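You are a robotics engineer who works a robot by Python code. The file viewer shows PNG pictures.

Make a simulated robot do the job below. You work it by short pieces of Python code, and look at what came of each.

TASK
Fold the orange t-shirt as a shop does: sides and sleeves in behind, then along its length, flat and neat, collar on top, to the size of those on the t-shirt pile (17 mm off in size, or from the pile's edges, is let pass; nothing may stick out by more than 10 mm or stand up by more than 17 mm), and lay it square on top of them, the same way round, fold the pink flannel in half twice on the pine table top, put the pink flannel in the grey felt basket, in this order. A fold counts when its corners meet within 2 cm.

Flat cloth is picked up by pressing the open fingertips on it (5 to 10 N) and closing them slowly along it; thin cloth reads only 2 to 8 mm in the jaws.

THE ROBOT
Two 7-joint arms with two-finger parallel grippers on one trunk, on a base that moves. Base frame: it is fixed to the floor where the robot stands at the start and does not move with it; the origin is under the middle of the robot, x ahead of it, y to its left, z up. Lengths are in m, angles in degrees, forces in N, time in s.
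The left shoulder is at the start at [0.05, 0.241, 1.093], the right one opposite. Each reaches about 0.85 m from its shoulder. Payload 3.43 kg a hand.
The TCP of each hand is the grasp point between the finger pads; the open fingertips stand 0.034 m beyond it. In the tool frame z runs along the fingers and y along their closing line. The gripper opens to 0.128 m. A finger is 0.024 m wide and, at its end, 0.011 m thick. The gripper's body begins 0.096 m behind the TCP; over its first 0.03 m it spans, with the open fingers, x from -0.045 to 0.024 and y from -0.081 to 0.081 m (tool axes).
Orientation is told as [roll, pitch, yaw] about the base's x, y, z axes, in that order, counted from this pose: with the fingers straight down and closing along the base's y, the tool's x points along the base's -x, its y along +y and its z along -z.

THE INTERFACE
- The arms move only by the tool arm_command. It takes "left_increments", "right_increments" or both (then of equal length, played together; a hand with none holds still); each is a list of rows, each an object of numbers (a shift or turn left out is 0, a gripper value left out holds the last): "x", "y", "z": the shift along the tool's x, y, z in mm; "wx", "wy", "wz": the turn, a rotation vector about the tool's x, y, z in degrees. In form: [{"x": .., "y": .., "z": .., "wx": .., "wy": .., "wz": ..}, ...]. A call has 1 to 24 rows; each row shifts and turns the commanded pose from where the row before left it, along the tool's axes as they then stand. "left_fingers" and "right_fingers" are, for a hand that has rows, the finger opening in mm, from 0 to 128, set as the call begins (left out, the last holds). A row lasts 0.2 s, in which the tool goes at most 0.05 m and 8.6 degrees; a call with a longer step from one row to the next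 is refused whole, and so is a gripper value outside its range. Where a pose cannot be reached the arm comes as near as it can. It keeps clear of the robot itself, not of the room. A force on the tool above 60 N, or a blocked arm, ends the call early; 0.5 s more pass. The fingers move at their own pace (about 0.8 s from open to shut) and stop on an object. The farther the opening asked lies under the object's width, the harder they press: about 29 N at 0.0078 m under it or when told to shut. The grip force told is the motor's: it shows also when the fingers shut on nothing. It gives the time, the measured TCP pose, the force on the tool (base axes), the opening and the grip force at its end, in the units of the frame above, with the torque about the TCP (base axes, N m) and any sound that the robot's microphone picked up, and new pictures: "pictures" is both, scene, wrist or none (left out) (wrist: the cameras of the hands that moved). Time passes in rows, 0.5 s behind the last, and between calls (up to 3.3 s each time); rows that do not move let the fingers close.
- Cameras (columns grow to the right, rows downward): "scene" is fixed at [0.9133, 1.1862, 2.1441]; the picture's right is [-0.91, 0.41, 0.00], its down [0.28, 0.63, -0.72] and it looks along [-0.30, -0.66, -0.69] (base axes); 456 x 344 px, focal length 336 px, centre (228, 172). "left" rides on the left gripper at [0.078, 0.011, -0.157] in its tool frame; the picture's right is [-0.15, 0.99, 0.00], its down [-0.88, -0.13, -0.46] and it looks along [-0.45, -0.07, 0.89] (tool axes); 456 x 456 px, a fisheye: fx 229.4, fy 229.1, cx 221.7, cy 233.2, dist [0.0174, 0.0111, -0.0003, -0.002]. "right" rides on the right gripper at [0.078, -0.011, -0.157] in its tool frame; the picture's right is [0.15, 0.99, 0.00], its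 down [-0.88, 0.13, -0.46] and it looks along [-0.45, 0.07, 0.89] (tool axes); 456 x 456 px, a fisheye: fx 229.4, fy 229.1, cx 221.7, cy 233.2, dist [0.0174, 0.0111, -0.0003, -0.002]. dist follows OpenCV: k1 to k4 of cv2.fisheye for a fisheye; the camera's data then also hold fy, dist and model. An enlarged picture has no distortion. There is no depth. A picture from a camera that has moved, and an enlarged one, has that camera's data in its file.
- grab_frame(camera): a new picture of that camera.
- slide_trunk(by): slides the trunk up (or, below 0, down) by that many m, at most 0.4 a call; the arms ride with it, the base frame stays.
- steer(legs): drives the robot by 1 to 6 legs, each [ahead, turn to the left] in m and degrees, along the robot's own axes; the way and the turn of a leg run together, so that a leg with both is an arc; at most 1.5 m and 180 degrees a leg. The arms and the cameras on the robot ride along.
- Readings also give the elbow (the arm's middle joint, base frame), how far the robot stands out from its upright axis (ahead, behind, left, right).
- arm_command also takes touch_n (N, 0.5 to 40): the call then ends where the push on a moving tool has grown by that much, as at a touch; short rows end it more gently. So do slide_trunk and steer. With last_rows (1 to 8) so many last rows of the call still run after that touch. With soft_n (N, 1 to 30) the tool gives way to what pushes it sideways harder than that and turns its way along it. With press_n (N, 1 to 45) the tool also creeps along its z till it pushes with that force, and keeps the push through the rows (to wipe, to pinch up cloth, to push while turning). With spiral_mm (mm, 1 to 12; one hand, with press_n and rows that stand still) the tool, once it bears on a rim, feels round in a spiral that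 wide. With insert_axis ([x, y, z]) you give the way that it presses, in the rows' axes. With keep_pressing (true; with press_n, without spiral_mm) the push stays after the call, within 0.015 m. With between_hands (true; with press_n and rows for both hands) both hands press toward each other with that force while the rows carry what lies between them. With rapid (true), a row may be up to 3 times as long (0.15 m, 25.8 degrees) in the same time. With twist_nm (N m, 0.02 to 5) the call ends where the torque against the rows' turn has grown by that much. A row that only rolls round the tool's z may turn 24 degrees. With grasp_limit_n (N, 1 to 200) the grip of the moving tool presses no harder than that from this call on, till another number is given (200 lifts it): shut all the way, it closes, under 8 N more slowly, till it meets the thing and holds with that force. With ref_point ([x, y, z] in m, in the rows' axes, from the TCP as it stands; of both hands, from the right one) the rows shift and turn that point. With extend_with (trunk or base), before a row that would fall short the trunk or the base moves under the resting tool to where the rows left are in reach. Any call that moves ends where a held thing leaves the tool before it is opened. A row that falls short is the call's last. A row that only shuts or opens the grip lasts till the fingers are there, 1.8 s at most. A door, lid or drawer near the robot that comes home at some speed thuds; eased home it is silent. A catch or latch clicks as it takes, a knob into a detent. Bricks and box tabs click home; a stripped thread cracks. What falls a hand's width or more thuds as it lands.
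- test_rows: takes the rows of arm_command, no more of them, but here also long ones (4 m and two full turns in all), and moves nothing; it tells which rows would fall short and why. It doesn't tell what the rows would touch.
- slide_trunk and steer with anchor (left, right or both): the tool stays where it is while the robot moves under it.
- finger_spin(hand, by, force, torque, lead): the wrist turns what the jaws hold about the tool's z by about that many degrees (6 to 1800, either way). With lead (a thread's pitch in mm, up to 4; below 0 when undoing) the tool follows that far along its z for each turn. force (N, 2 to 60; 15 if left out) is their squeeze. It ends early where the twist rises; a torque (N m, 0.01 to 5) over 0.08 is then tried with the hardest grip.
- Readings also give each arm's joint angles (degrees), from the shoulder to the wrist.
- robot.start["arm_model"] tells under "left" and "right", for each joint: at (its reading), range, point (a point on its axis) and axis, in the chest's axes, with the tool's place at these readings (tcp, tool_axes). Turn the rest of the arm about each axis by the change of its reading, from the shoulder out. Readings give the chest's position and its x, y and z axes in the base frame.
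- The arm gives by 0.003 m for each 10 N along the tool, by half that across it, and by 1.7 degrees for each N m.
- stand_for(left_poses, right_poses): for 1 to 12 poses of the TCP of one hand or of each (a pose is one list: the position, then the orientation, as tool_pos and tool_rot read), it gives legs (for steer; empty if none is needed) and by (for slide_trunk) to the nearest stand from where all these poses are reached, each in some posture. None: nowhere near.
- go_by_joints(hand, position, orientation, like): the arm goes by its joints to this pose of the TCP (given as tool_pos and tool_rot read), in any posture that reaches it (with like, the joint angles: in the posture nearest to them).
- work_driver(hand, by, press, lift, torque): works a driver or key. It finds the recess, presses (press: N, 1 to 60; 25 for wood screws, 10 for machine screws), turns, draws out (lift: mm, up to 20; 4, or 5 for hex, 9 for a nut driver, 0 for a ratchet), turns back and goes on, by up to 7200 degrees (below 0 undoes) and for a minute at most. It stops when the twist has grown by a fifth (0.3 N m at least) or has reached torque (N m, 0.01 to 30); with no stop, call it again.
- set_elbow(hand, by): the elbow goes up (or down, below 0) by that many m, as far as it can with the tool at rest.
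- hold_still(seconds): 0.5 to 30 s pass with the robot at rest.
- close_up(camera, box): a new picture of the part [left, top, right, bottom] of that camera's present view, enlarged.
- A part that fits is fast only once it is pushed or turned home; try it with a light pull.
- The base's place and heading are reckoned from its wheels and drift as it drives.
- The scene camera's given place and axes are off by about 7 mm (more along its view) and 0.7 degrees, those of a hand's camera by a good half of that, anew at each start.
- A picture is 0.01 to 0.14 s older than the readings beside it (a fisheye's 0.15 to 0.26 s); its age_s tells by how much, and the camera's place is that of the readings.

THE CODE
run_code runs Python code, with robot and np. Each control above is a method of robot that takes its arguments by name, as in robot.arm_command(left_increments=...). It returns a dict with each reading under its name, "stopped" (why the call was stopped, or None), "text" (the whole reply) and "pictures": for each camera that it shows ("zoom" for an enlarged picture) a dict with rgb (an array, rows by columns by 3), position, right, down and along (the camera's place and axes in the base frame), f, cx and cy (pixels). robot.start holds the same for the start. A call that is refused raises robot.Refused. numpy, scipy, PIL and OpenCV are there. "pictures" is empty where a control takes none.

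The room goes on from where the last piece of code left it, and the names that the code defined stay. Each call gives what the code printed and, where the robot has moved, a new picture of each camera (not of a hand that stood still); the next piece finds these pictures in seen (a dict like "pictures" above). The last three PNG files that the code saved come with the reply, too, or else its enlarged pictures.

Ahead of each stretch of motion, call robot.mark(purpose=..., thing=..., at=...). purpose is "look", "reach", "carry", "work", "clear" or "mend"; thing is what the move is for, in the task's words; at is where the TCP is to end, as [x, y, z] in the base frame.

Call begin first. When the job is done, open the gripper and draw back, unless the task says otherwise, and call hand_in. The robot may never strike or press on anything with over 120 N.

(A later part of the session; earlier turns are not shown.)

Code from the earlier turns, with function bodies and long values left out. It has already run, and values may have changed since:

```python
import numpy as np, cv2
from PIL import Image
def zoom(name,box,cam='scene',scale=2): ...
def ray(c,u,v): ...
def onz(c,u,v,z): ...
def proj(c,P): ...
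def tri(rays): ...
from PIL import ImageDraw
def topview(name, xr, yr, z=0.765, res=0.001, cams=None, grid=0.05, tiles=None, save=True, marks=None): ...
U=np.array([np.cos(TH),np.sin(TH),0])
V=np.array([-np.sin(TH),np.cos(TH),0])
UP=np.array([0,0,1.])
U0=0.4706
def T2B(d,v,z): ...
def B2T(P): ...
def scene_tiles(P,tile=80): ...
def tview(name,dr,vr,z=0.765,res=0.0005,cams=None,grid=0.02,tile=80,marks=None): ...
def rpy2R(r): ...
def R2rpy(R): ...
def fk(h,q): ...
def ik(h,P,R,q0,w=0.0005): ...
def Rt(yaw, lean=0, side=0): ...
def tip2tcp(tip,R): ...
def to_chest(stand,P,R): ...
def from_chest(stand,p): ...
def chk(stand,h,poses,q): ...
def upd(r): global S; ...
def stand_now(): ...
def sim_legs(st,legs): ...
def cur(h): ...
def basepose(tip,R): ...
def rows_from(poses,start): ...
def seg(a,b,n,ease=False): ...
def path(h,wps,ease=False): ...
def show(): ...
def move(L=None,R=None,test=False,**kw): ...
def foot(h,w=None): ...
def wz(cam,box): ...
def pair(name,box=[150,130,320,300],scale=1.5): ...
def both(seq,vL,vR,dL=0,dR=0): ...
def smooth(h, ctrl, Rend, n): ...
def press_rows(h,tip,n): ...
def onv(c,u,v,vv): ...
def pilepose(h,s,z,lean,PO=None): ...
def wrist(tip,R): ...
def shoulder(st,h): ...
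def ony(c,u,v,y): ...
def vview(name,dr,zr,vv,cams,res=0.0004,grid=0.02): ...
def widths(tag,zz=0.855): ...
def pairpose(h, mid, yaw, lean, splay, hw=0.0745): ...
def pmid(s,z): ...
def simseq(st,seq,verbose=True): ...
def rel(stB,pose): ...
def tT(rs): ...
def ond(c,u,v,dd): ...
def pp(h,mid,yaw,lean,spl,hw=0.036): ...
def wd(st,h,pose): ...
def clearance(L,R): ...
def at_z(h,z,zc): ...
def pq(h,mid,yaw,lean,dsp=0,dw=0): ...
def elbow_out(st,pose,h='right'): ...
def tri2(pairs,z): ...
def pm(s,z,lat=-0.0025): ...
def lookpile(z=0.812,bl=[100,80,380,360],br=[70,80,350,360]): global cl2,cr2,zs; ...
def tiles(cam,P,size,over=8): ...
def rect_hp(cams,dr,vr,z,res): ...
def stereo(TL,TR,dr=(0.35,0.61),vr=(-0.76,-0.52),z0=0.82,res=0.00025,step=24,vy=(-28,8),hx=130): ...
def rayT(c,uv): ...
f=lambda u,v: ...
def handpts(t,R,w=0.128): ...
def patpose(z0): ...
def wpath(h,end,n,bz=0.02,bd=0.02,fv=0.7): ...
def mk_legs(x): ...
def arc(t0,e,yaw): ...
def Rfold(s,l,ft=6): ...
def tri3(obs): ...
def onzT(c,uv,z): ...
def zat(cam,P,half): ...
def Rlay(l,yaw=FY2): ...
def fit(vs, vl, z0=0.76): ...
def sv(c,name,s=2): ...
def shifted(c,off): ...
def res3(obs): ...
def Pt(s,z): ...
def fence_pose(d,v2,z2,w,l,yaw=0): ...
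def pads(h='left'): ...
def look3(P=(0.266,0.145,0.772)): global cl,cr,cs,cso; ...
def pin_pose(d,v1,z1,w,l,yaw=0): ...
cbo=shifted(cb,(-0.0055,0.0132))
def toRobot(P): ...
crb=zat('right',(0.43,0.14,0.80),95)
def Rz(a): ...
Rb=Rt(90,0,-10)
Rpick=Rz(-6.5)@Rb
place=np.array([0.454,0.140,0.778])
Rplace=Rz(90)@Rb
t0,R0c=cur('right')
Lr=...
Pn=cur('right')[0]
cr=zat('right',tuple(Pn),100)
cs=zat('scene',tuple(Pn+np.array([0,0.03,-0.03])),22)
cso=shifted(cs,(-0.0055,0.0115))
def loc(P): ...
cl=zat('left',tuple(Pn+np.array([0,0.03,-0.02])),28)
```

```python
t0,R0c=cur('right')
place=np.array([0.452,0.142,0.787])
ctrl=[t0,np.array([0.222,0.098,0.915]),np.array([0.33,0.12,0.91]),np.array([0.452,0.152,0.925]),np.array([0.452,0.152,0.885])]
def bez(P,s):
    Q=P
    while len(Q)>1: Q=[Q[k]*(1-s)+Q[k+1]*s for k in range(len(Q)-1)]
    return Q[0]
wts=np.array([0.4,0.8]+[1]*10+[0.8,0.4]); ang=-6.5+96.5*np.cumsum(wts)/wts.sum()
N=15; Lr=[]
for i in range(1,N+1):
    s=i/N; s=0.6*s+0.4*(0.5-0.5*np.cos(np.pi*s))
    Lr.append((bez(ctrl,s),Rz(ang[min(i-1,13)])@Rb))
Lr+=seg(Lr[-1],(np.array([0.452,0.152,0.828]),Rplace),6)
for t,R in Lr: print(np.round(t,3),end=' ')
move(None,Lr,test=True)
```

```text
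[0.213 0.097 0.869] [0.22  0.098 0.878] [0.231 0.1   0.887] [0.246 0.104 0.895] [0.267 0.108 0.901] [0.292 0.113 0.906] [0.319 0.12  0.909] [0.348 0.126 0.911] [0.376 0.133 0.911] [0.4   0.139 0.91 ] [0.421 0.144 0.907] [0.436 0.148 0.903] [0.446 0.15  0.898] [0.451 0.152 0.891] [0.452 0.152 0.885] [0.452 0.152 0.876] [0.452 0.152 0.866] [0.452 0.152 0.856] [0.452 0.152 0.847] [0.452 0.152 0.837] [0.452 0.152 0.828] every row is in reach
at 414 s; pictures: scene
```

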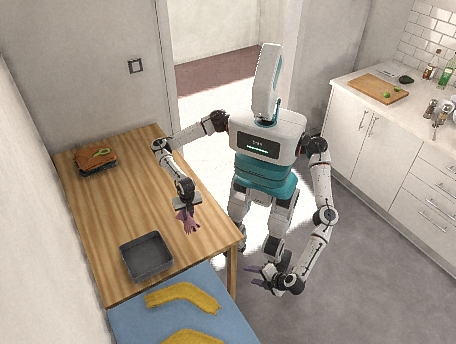

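```python
r=move(None,Lr)
Pn=cur('right')[0]
cs=zat('scene',(0.44,0.15,0.80),32); sv(cs,'a_s')
cl=zat('left',(0.42,0.15,0.82),30); sv(cl,'a_l')
cr=zat('right',(0.452,0.15,0.79),130); sv(cr,'a_r')
```

```text
["right joints allow a turn about the tool's z of: [300.0, -50.0]", 'stops so far: 1']
left tip [0.0983 0.4774 0.8119] rpy [-49.8   0.2  17.9] w 0.0605 gf 0.1 F [-2.5, -1.2, 1.8] q [62.1, 28.2, -69.6, 38.6, 119.0, -85.9, -15.9] elb [-0.217  0.534  1.071]
right tip [0.453  0.1516 0.8265] rpy [1.000e-01 9.900e+00 1.797e+02] w 0.0193 gf 10.5 F [-0.3, 0.7, 0.2] q [75.4, 30.0, -80.4, 50.7, 70.5, -78.1, -124.1] elb [ 0.217 -0.078  1.129]
stand [-0.262  0.058 33.9    1.196] clock 418.9
at 419 s; pictures: scene, right, a_s.png, a_l.png, a_r.png
```

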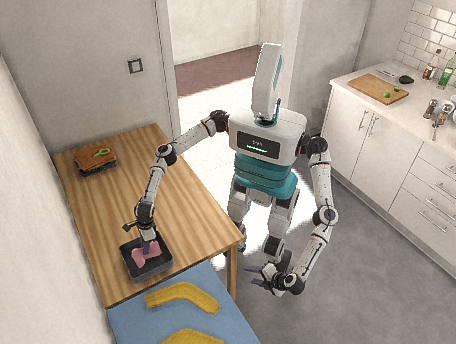

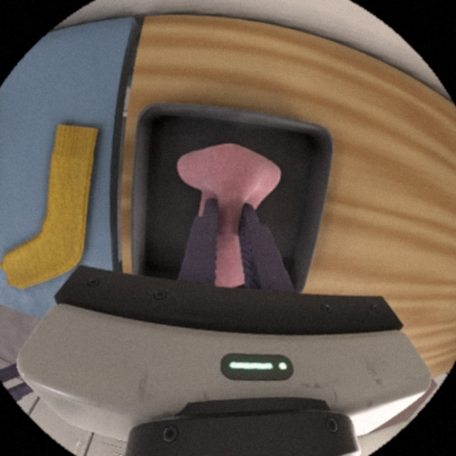

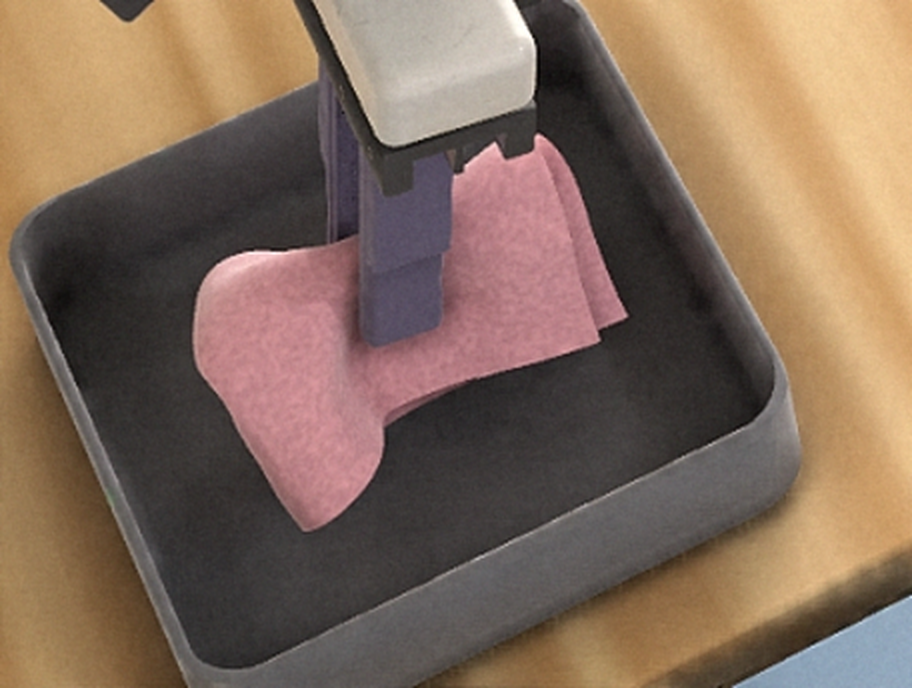

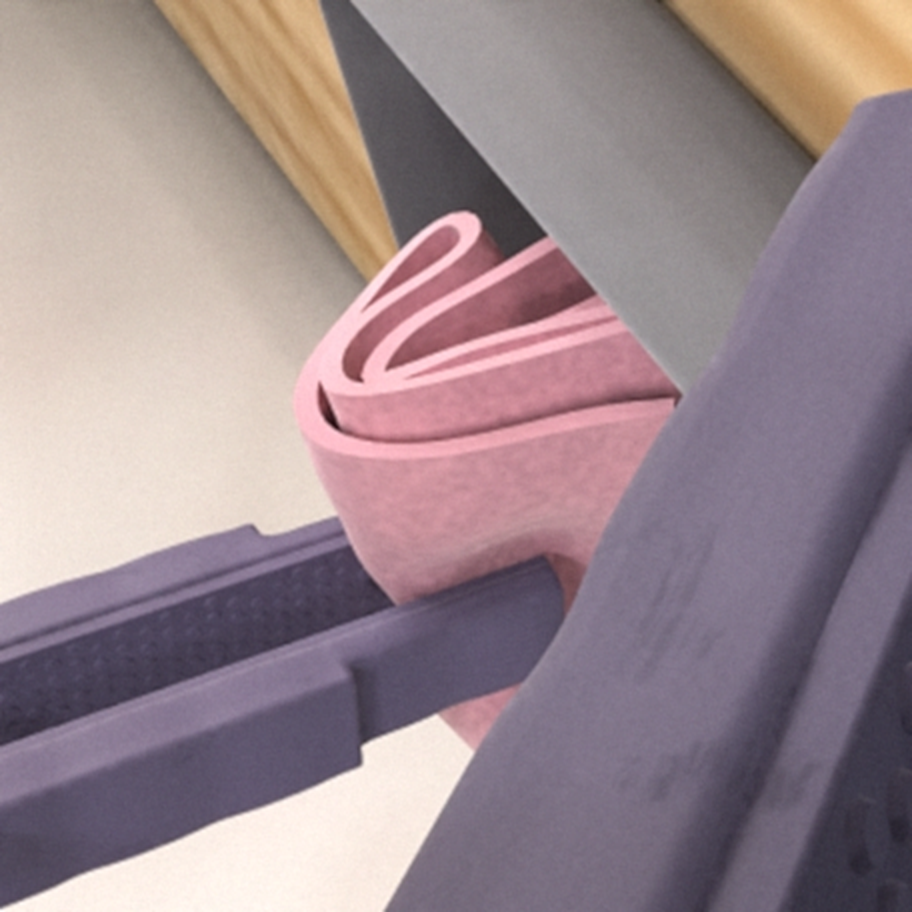

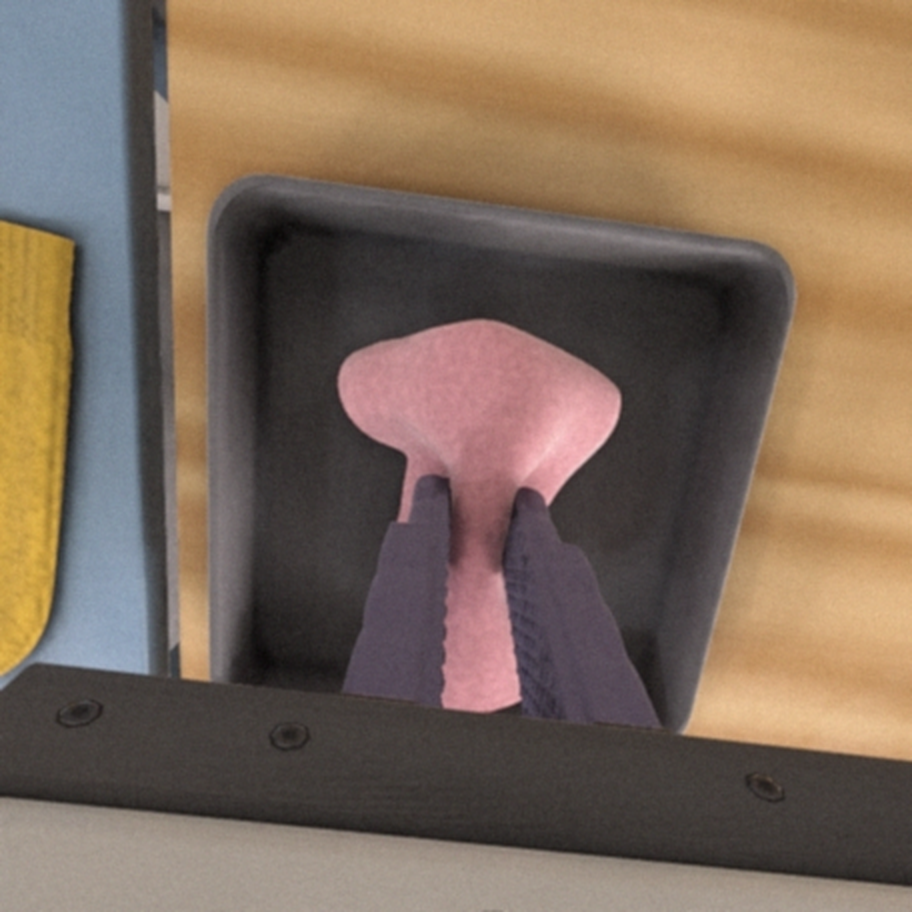

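```python
Lr=path('right',[(np.array([0.452,0.151,0.8215]),Rplace,1),(np.array([0.452,0.129,0.8075]),Rplace,5)])
r=move(None,Lr)
cs=zat('scene',(0.42,0.15,0.79),20); sv(cs,'a_s')
cl=zat('left',(0.42,0.14,0.82),24); sv(cl,'a_l')
cr=zat('right',(0.44,0.14,0.78),100); sv(cr,'a_r')
```

```text
["right joints allow a turn about the tool's z of: [300.0, -50.0]", 'stops so far: 1']
left tip [0.0982 0.4774 0.8119] rpy [-49.8   0.2  17.9] w 0.0605 gf 0.1 F [-2.5, -1.2, 1.7] q [62.1, 28.2, -69.6, 38.6, 119.0, -85.9, -16.0] elb [-0.217  0.534  1.071]
right tip [0.4518 0.1288 0.8076] rpy [   0.     9.9 -180. ] w 0.0193 gf 9.8 F [1.3, 0.6, 0.4] q [72.8, 33.8, -80.2, 54.5, 70.1, -76.2, -124.1] elb [ 0.216 -0.1    1.12 ]
stand [-0.262  0.058 33.9    1.196] clock 420.7
at 421 s; pictures: scene, right, a_s.png, a_l.png, a_r.png
```

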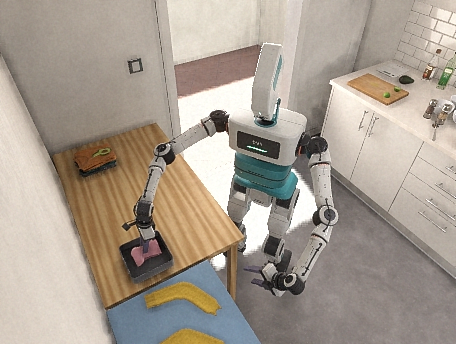

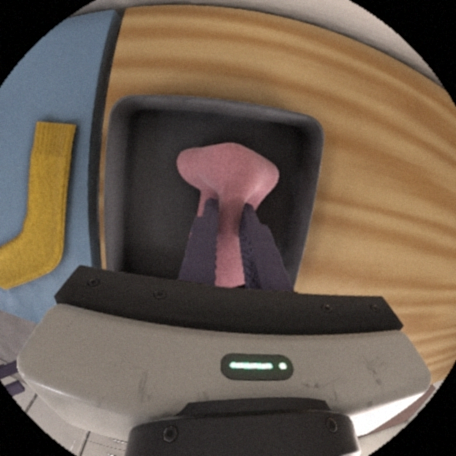

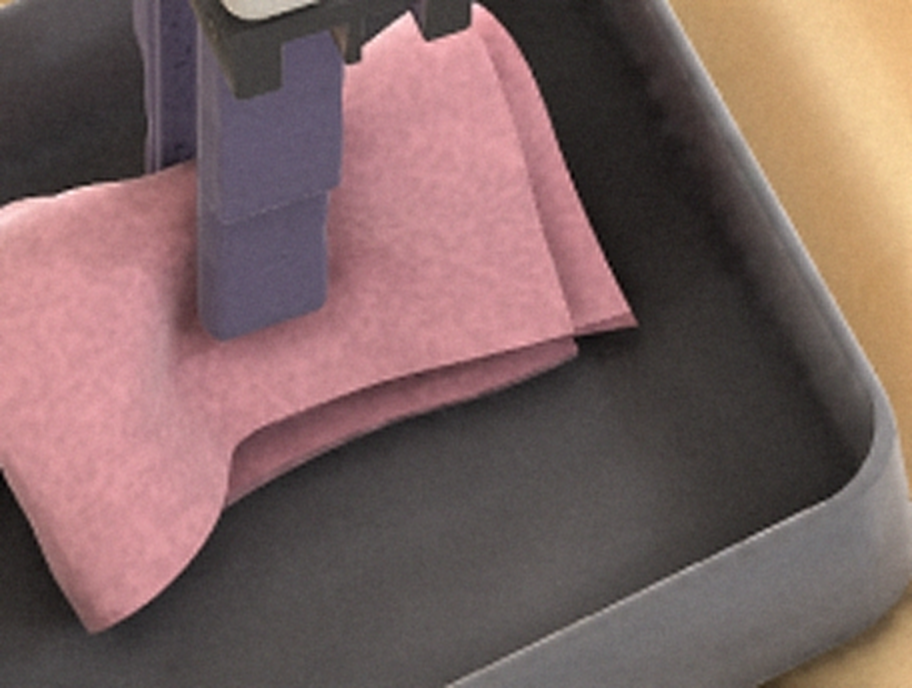

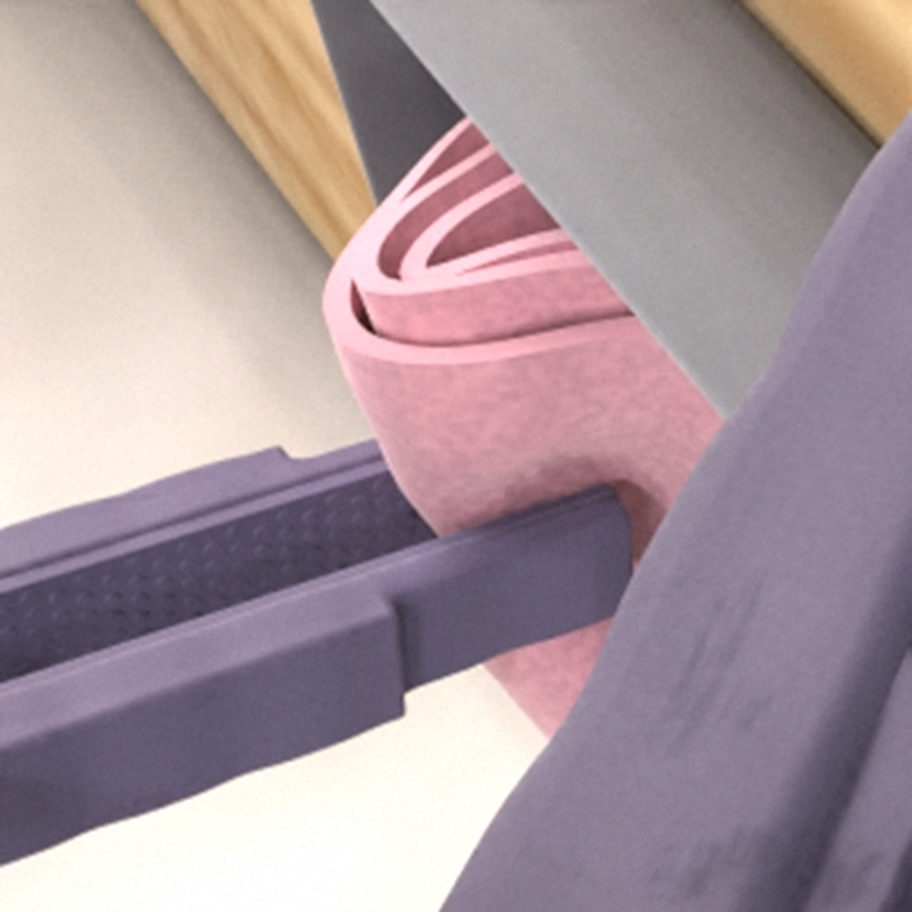

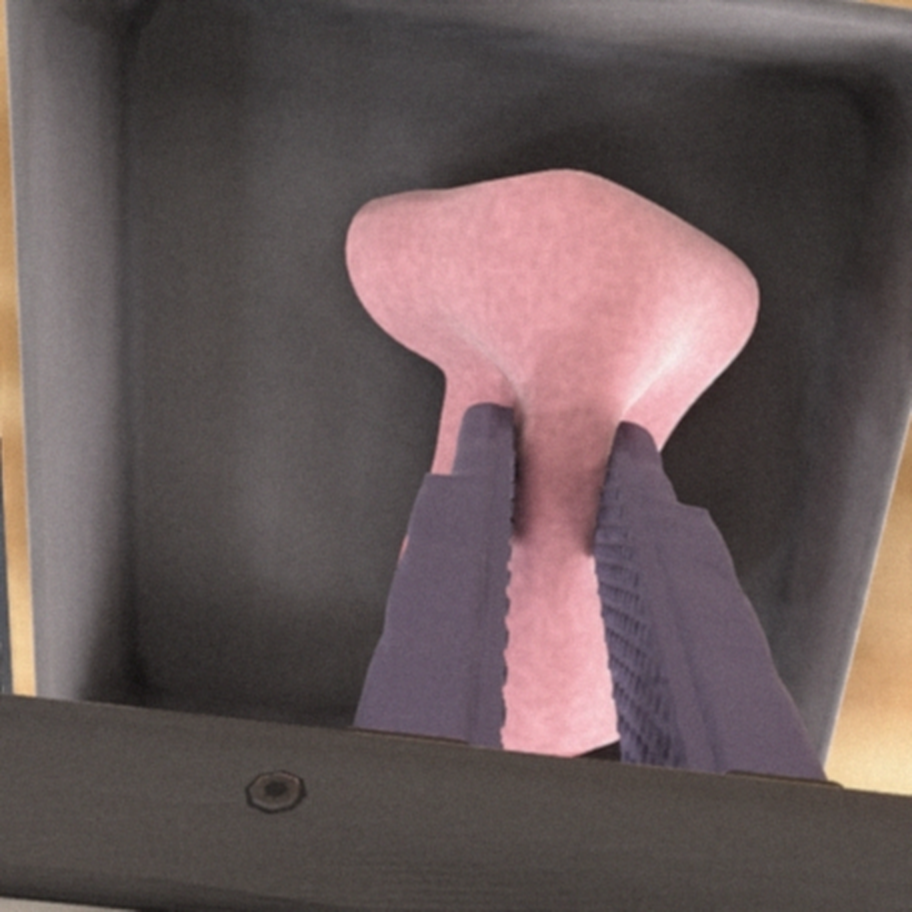

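```python
Lr=path('right',[(np.array([0.452,0.131,0.803]),Rplace,1),(np.array([0.452,0.139,0.795]),Rplace,3),(np.array([0.452,0.140,0.786]),Rplace,3)])
r=move(None,Lr)
cs=zat('scene',(0.44,0.15,0.78),24); sv(cs,'a_s')
cr=zat('right',(0.44,0.14,0.78),110); sv(cr,'a_r')
```

```text
["right joints allow a turn about the tool's z of: [300.0, -40.0]", 'stops so far: 1']
left tip [0.0979 0.4774 0.8122] rpy [-49.8   0.2  18. ] w 0.0605 gf 0.0 F [-2.4, -1.3, 1.8] q [62.1, 28.2, -69.6, 38.6, 119.0, -85.9, -16.0] elb [-0.217  0.534  1.071]
right tip [0.4523 0.14   0.7884] rpy [ 1.000e-01  1.000e+01 -1.799e+02] w 0.0193 gf 10.1 F [0.8, -0.7, 6.6] q [71.4, 30.3, -80.3, 49.4, 69.4, -74.0, -125.3] elb [ 0.212 -0.083  1.111]
stand [-0.262  0.058 33.9    1.196] clock 422.4
at 422 s; pictures: scene, right, a_s.png, a_r.png
```

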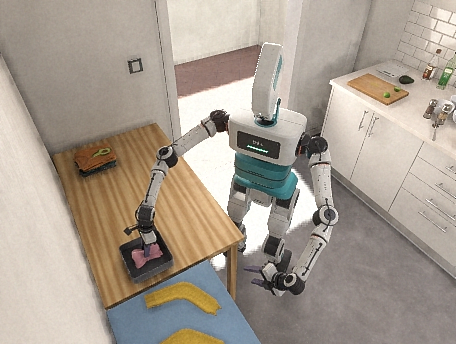

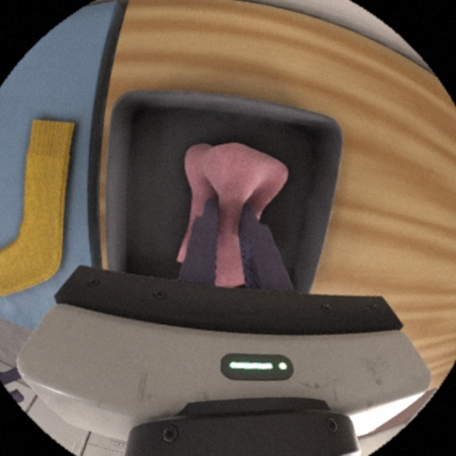

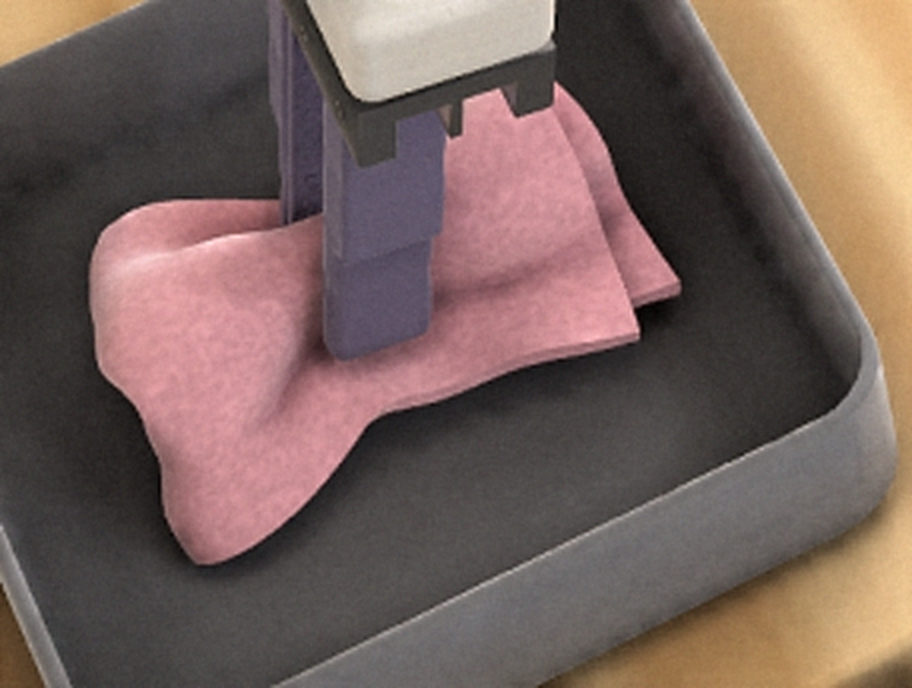

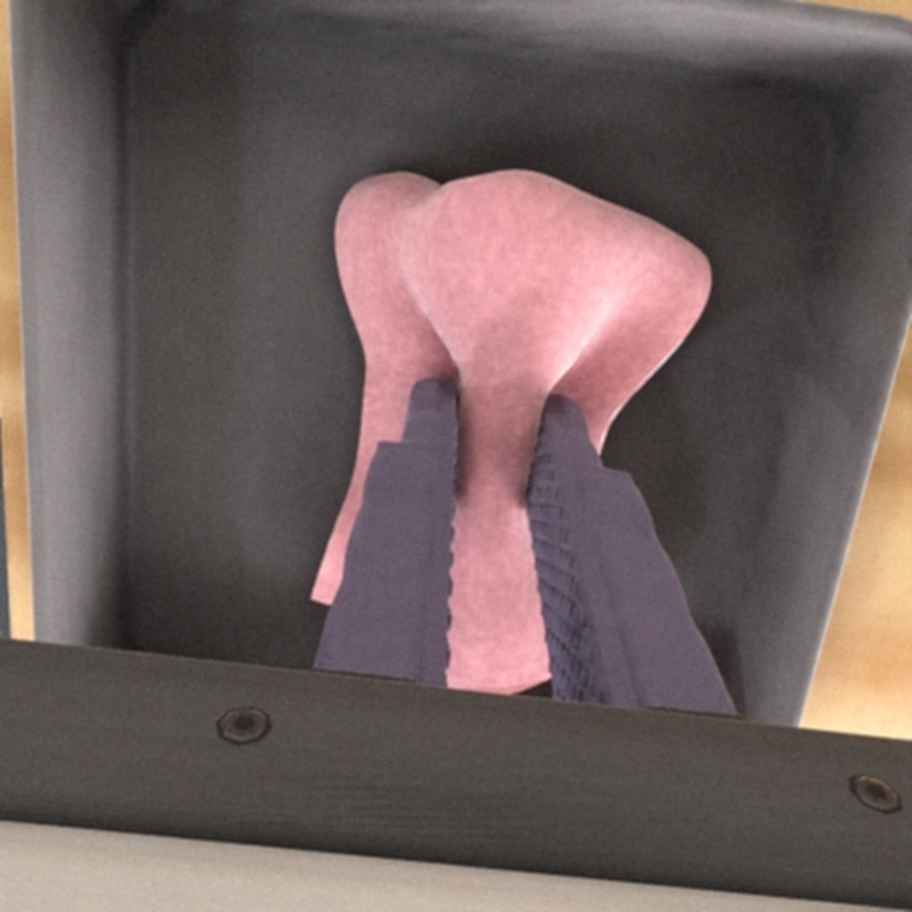

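```python
tgt=np.array([0.450,0.143,0.845])
Lr=path('right',[(np.array([0.452,0.137,0.805]),Rplace,2),(tgt,Rplace,4)])
robot.mark(purpose='mend',thing='pink flannel',at=basepose(tgt,Rplace)[0])
r=move(None,Lr)
cs=zat('scene',(0.44,0.15,0.81),24); sv(cs,'a_s'); cso=shifted(cs,(-0.0055,0.0115))
cl=zat('left',(0.41,0.145,0.83),24); sv(cl,'a_l')
cr=zat('right',(0.45,0.143,0.80),110); sv(cr,'a_r')
```

```text
["right joints allow a turn about the tool's z of: [300.0, -50.0]", 'stops so far: 1']
left tip [0.0983 0.4772 0.812 ] rpy [-49.8   0.2  17.9] w 0.0605 gf 0.1 F [-1.5, -0.9, 0.9] q [62.2, 28.3, -69.6, 38.9, 119.0, -85.9, -15.8] elb [-0.218  0.534  1.07 ]
right tip [0.449  0.1434 0.8426] rpy [   0.     9.9 -179.9] w 0.0193 gf 11.2 F [-0.4, 0.1, 0.4] q [77.1, 33.1, -81.6, 55.7, 72.0, -79.6, -122.7] elb [ 0.22  -0.094  1.138]
stand [-0.262  0.058 33.9    1.195] clock 423.9
at 424 s; pictures: scene, right, a_s.png, a_l.png, a_r.png
```

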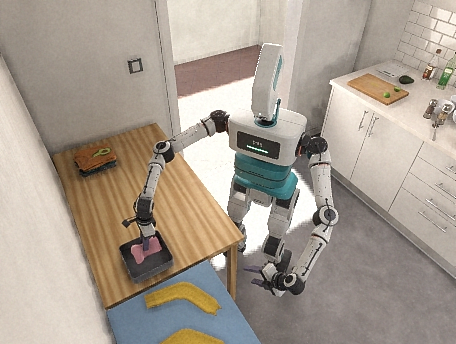

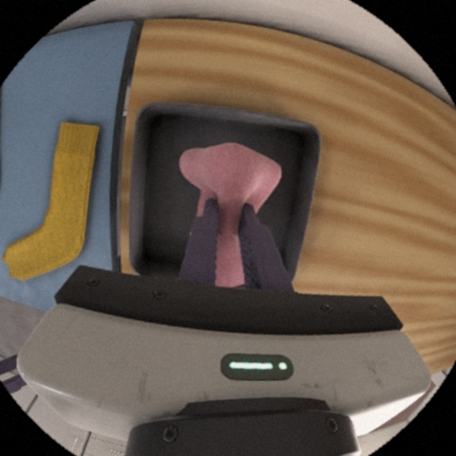

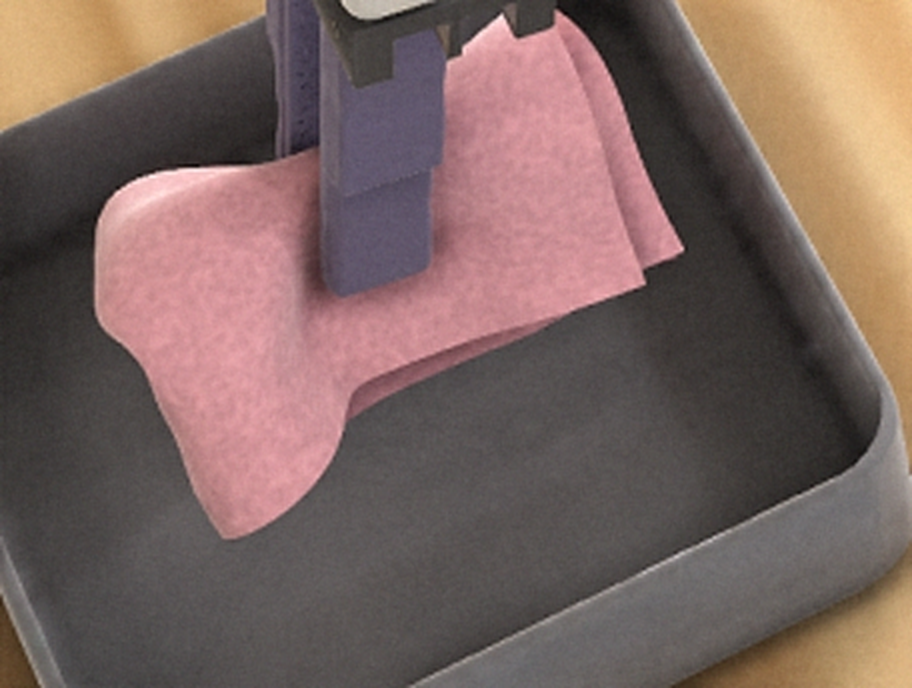

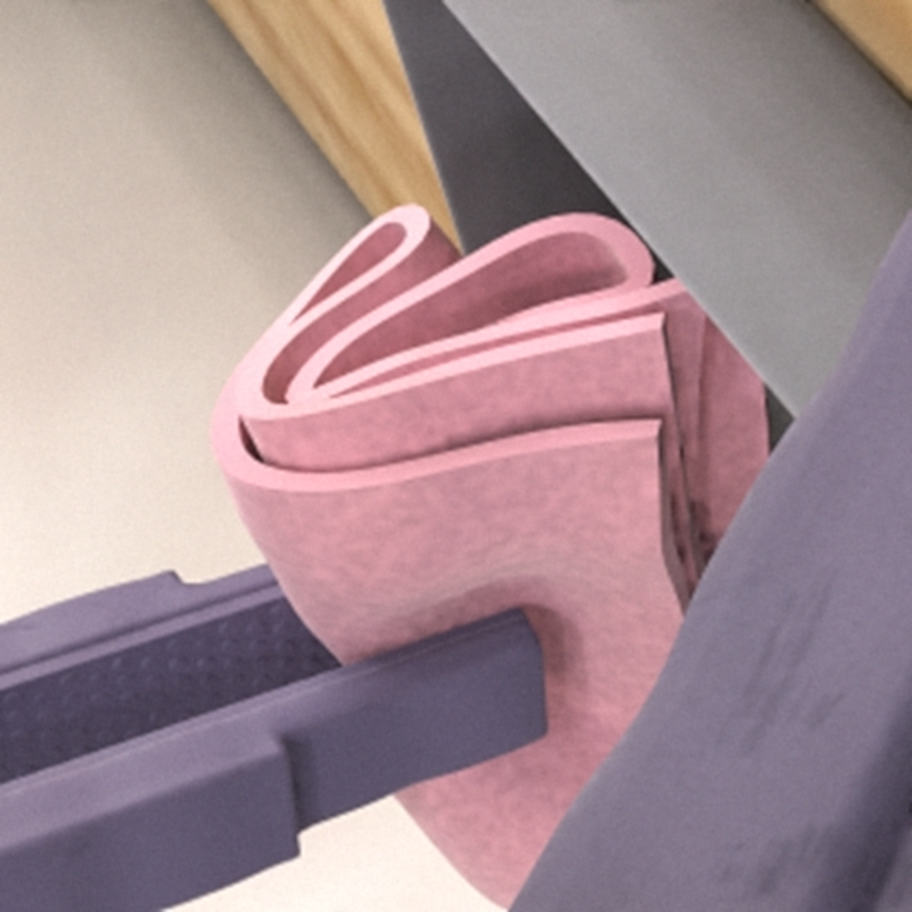

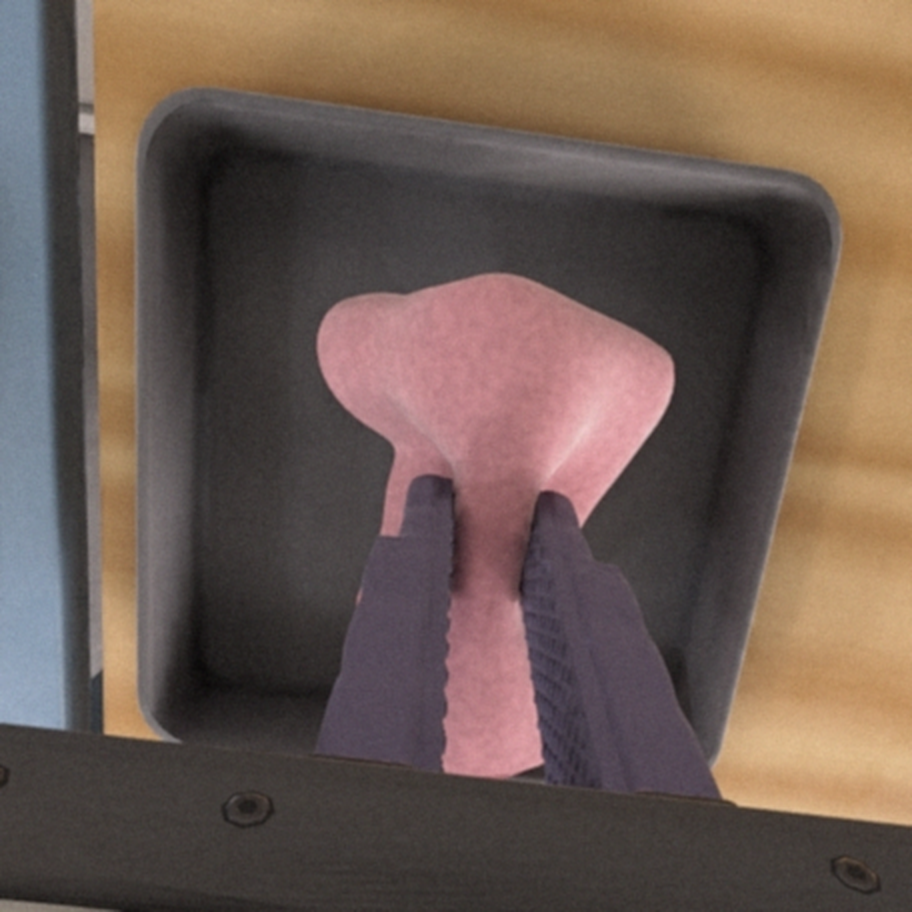

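```python
from scipy.ndimage import gaussian_filter
cfa=zat('right',(0.47,0.205,0.768),45); cfs=shifted(zat('scene',(0.49,0.17,0.768),18),(-0.0055,0.0115))
def hp(a): 
    g=a.astype(float).mean(2); return (gaussian_filter(g,1.5)-gaussian_filter(g,10))/gaussian_filter(g,10)
def ncc(a,b): a=a-a.mean(); b=b-b.mean(); return (a*b).sum()/np.sqrt((a*a).sum()*(b*b).sum())
dr,vr=(0.44,0.51),(0.195,0.222)
for z_ in np.arange(0.758,0.782,0.002):
    a,_=tview(None,dr,vr,z=z_,res=0.0004,cams=[cfa]); b,_=tview(None,(dr[0]-0.008,dr[1]+0.008),(vr[0]-0.004,vr[1]+0.004),z=z_,res=0.0004,cams=[crb])
    m=cv2.matchTemplate(hp(b).astype(np.float32),hp(a).astype(np.float32),cv2.TM_CCOEFF_NORMED); i,j=np.unravel_index(m.argmax(),m.shape)
    print(round(z_,3),round(float(m.max()),2),(i-20)*0.4,(j-10)*0.4)
cfull=zat('right',(0.45,0.145,0.78),125)
ims=[]
for c in (cfull,crb,cbo):
    a,_=tview(None,(0.33,0.57),(0.03,0.27),z=0.766,res=0.0005,cams=[c]); g=a.astype(float); g=np.clip((g-30)*2.5,0,255).astype(np.uint8); ims.append(g)
Image.fromarray(np.hstack(ims)).save('a_t.png')
```

```text
0.758 0.06 3.6 4.0
0.76 0.06 4.800000000000001 4.0
0.762 0.06 -8.0 -4.0
0.764 0.08 -8.0 -4.0
0.766 0.08 -8.0 -4.0
0.768 0.07 -7.6000000000000005 -4.0
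0.77 0.07 -3.2 -4.0
0.772 0.09 -0.8 -4.0
0.774 0.11 -8.0 -4.0
0.776 0.15 -8.0 -4.0
0.778 0.15 -6.800000000000001 -4.0
0.78 0.15 -4.800000000000001 -4.0
0.782 0.14 -3.2 -3.6
at 424 s; pictures: a_t.png
```

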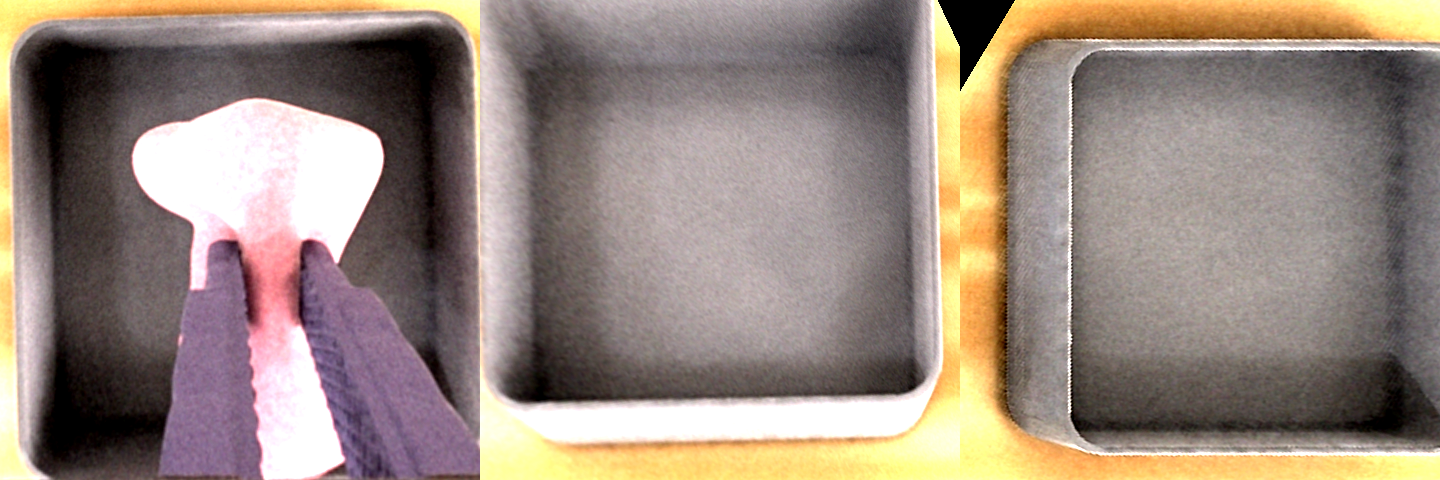

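```python
tipL=np.array([0.30,0.21,0.935]); RL=Rt(0,26,-12)
Lp=smooth('left',[(0.13,0.43,0.90),(0.24,0.30,0.945),tipL],RL,14)
print(clearance(Lp,[cur('right')]*len(Lp)), wd(stand_now(),'left',Lp[-1]))
for tr,Rr in [(np.array([0.455,0.175,0.796]),Rt(180,13,0)),(np.array([0.445,0.165,0.83]),Rt(180,20,-15))]:
    print(clearance([Lp[-1]],[(tr,Rr)]), wd(stand_now(),'right',(tr,Rr)))
move(Lp,None,test=True)
```

```text
[0.328, 0.314, 0.296, 0.273, 0.246, 0.217, 0.186, 0.158, 0.132, 0.106, 0.087, 0.074, 0.064, 0.058] 0.5374197500952064
[0.038] 0.5768967753737353
[0.006] 0.5708349528547528
every row is in reach
at 424 s; pictures: scene
```

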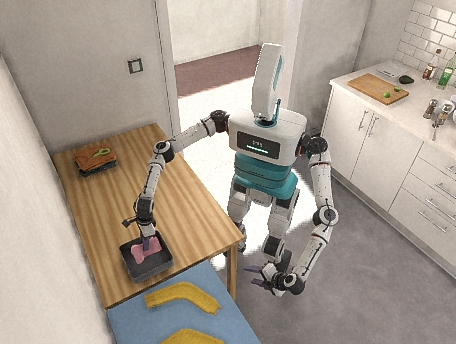

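```python
tipL=np.array([0.272,0.235,0.955]); RL=Rt(0,16,-15)
Lp=smooth('left',[(0.12,0.43,0.90),(0.22,0.31,0.96),tipL],RL,13)
print(min(clearance(Lp,[cur('right')]*len(Lp))), wd(stand_now(),'left',Lp[-1]))
for tr,Rr in [(np.array([0.455,0.175,0.796]),Rt(180,13,0)),(np.array([0.445,0.165,0.83]),Rt(180,20,-15))]:
    print(clearance([Lp[-1]],[(tr,Rr)]))
rt=move(Lp,None,test=True)
if 'every row' in rt['text'] and min(clearance(Lp,[cur('right')]*len(Lp)))>0.07:
    robot.mark(purpose='look',thing='pink flannel',at=basepose(tipL,RL)[0])
    r=move(Lp,None,left_fingers=110)
    cl=zat('left',(0.40,0.145,0.80),50); sv(cl,'a_l')
```

```text
0.069 0.5526118264094999
[0.054]
[0.006]
every row is in reach
at 424 s; pictures: scene
```

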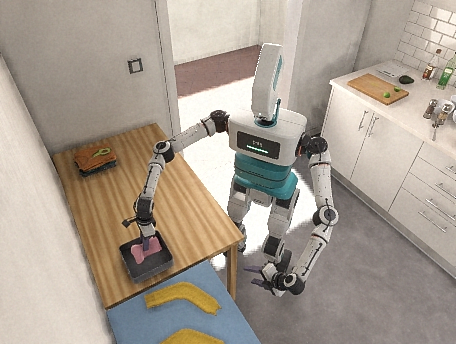

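```python
tipL=np.array([0.262,0.25,0.955]); RL=Rt(0,16,-17)
Lp=smooth('left',[(0.12,0.43,0.90),(0.215,0.32,0.96),tipL],RL,13)
print(min(clearance(Lp,[cur('right')]*len(Lp))))
robot.mark(purpose='look',thing='pink flannel',at=basepose(tipL,RL)[0])
r=move(Lp,None,left_fingers=110)
cl=zat('left',(0.40,0.145,0.80),50); sv(cl,'a_l')
```

```text
0.081
["left joints allow a turn about the tool's z of: [200.0, -140.0]", 'stops so far: 1']
left tip [0.2625 0.2503 0.9549] rpy [-17.4 -15.1   5. ] w 0.1096 gf 0.0 F [-0.8, -0.2, 0.4] q [86.1, 0.2, -81.5, 61.8, 89.8, -73.9, 28.9] elb [-0.087  0.443  1.177]
right tip [0.449  0.1436 0.8422] rpy [   0.     9.9 -179.9] w 0.0193 gf 10.2 F [-0.6, -0.1, 1.5] q [77.1, 33.1, -81.6, 55.7, 72.0, -79.6, -122.7] elb [ 0.22  -0.094  1.138]
stand [-0.262  0.058 33.9    1.195] clock 427.1
at 427 s; pictures: scene, left, a_l.png
```

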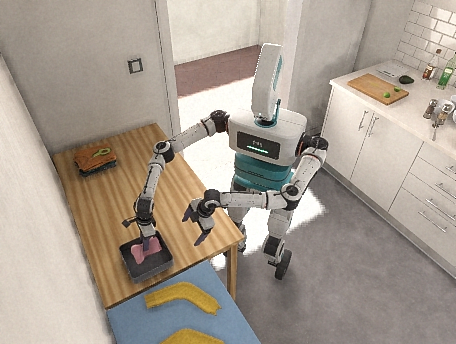

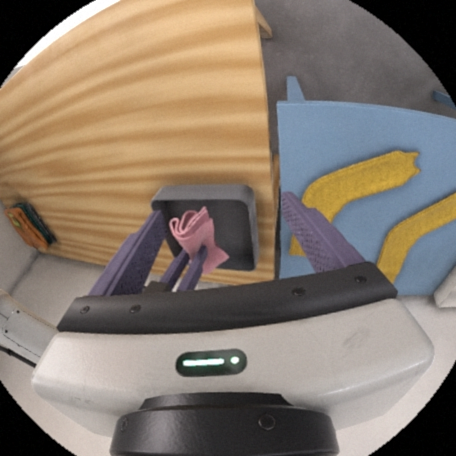

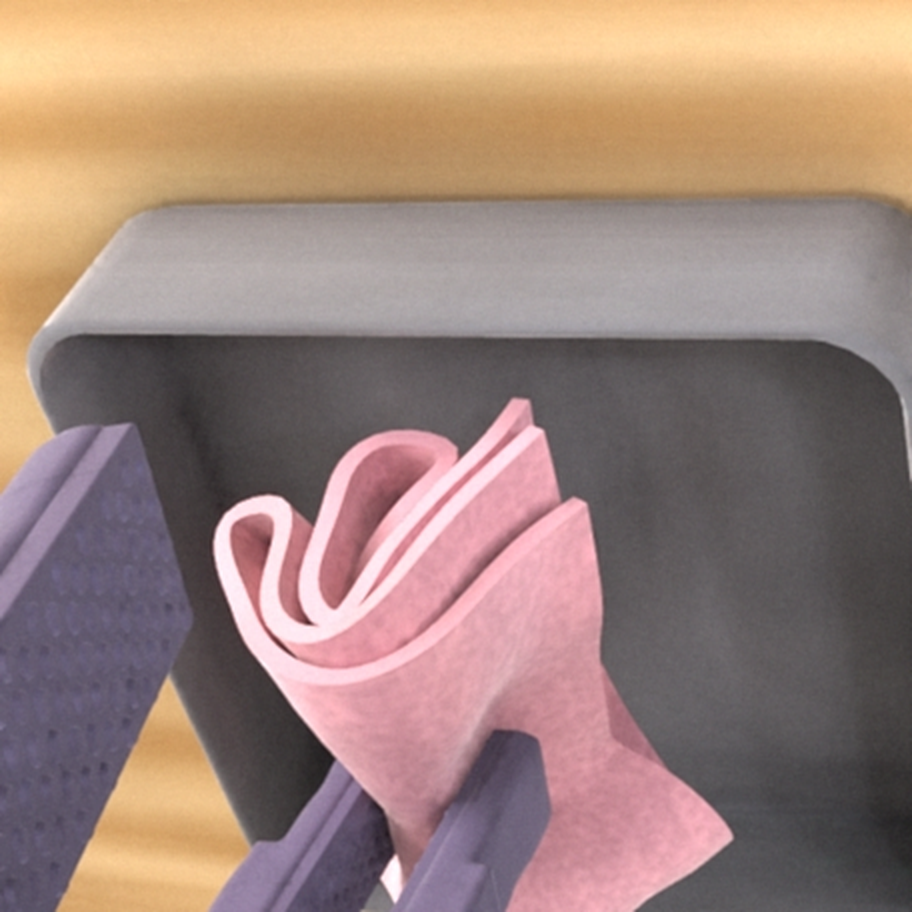

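```python
def xsec(name,c,dplane,vr=(0.06,0.24),zr=(0.755,0.875),res=0.0002):
    zs_=np.arange(zr[1]-res/2,zr[0],-res); vs=np.arange(vr[1]-res/2,vr[0],-res)
    Zz,W=np.meshgrid(zs_,vs,indexing='ij')
    P=(dplane+U0)*U[None,:]+W.ravel()[:,None]*V+Zz.ravel()[:,None]*UP
    uv=proj(c,P).astype(np.float32)-0.5
    im=cv2.remap(c['rgb'],uv[:,0].reshape(Zz.shape),uv[:,1].reshape(Zz.shape),cv2.INTER_CUBIC)
    im=Image.fromarray(im); d=ImageDraw.Draw(im,'RGBA')
    for g in np.arange(0.76,zr[1],0.01):
        y=(zr[1]-g)/res; d.line([0,y,im.width,y],fill=(0,0,255,50)); d.text((2,y-5),'%.2f'%g,fill=(255,255,255,255))
    for g in np.arange(np.ceil(vr[0]/0.02)*0.02,vr[1],0.02):
        x=(vr[1]-g)/res; d.line([x,0,x,im.height],fill=(0,0,255,50)); d.text((x-10,2),'%.2f'%g,fill=(255,255,255,255))
    im.save(name+'.png')
def lookB():
    global cl,cs,cso
    t=cur('right')[0]
    cl=zat('left',(0.40,0.15,0.79),42); sv(cl,'a_l'); xsec('a_x',cl,t[0]-0.066)
    cs=zat('scene',(0.44,0.15,0.78),24); sv(cs,'a_s'); cso=shifted(cs,(-0.0055,0.0115))
Rp2=Rt(180,11,0)
Lr=path('right',[(np.array([0.453,0.160,0.837]),Rp2,2),(np.array([0.455,0.164,0.826]),Rp2,2),(np.array([0.455,0.141,0.813]),Rp2,5)])
robot.mark(purpose='carry',thing='pink flannel',at=basepose(np.array([0.455,0.163,0.782]),Rp2)[0])
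r=move(None,Lr); lookB()
```

```text
["right joints allow a turn about the tool's z of: [300.0, -50.0]", 'stops so far: 1']
left tip [0.2622 0.2506 0.9549] rpy [-17.5 -15.2   5. ] w 0.1096 gf 0.1 F [-0.9, -0.7, 0.1] q [86.0, 0.4, -81.5, 62.1, 89.8, -73.8, 29.0] elb [-0.088  0.443  1.177]
right tip [0.4555 0.1408 0.8129] rpy [1.00e-01 1.11e+01 1.80e+02] w 0.0193 gf 9.8 F [-0.2, -0.3, 0.5] q [74.3, 32.2, -81.7, 53.3, 70.1, -75.7, -123.2] elb [ 0.217 -0.09   1.124]
stand [-0.262  0.058 33.9    1.195] clock 429.7
at 430 s; pictures: scene, right, a_l.png, a_x.png, a_s.png
```

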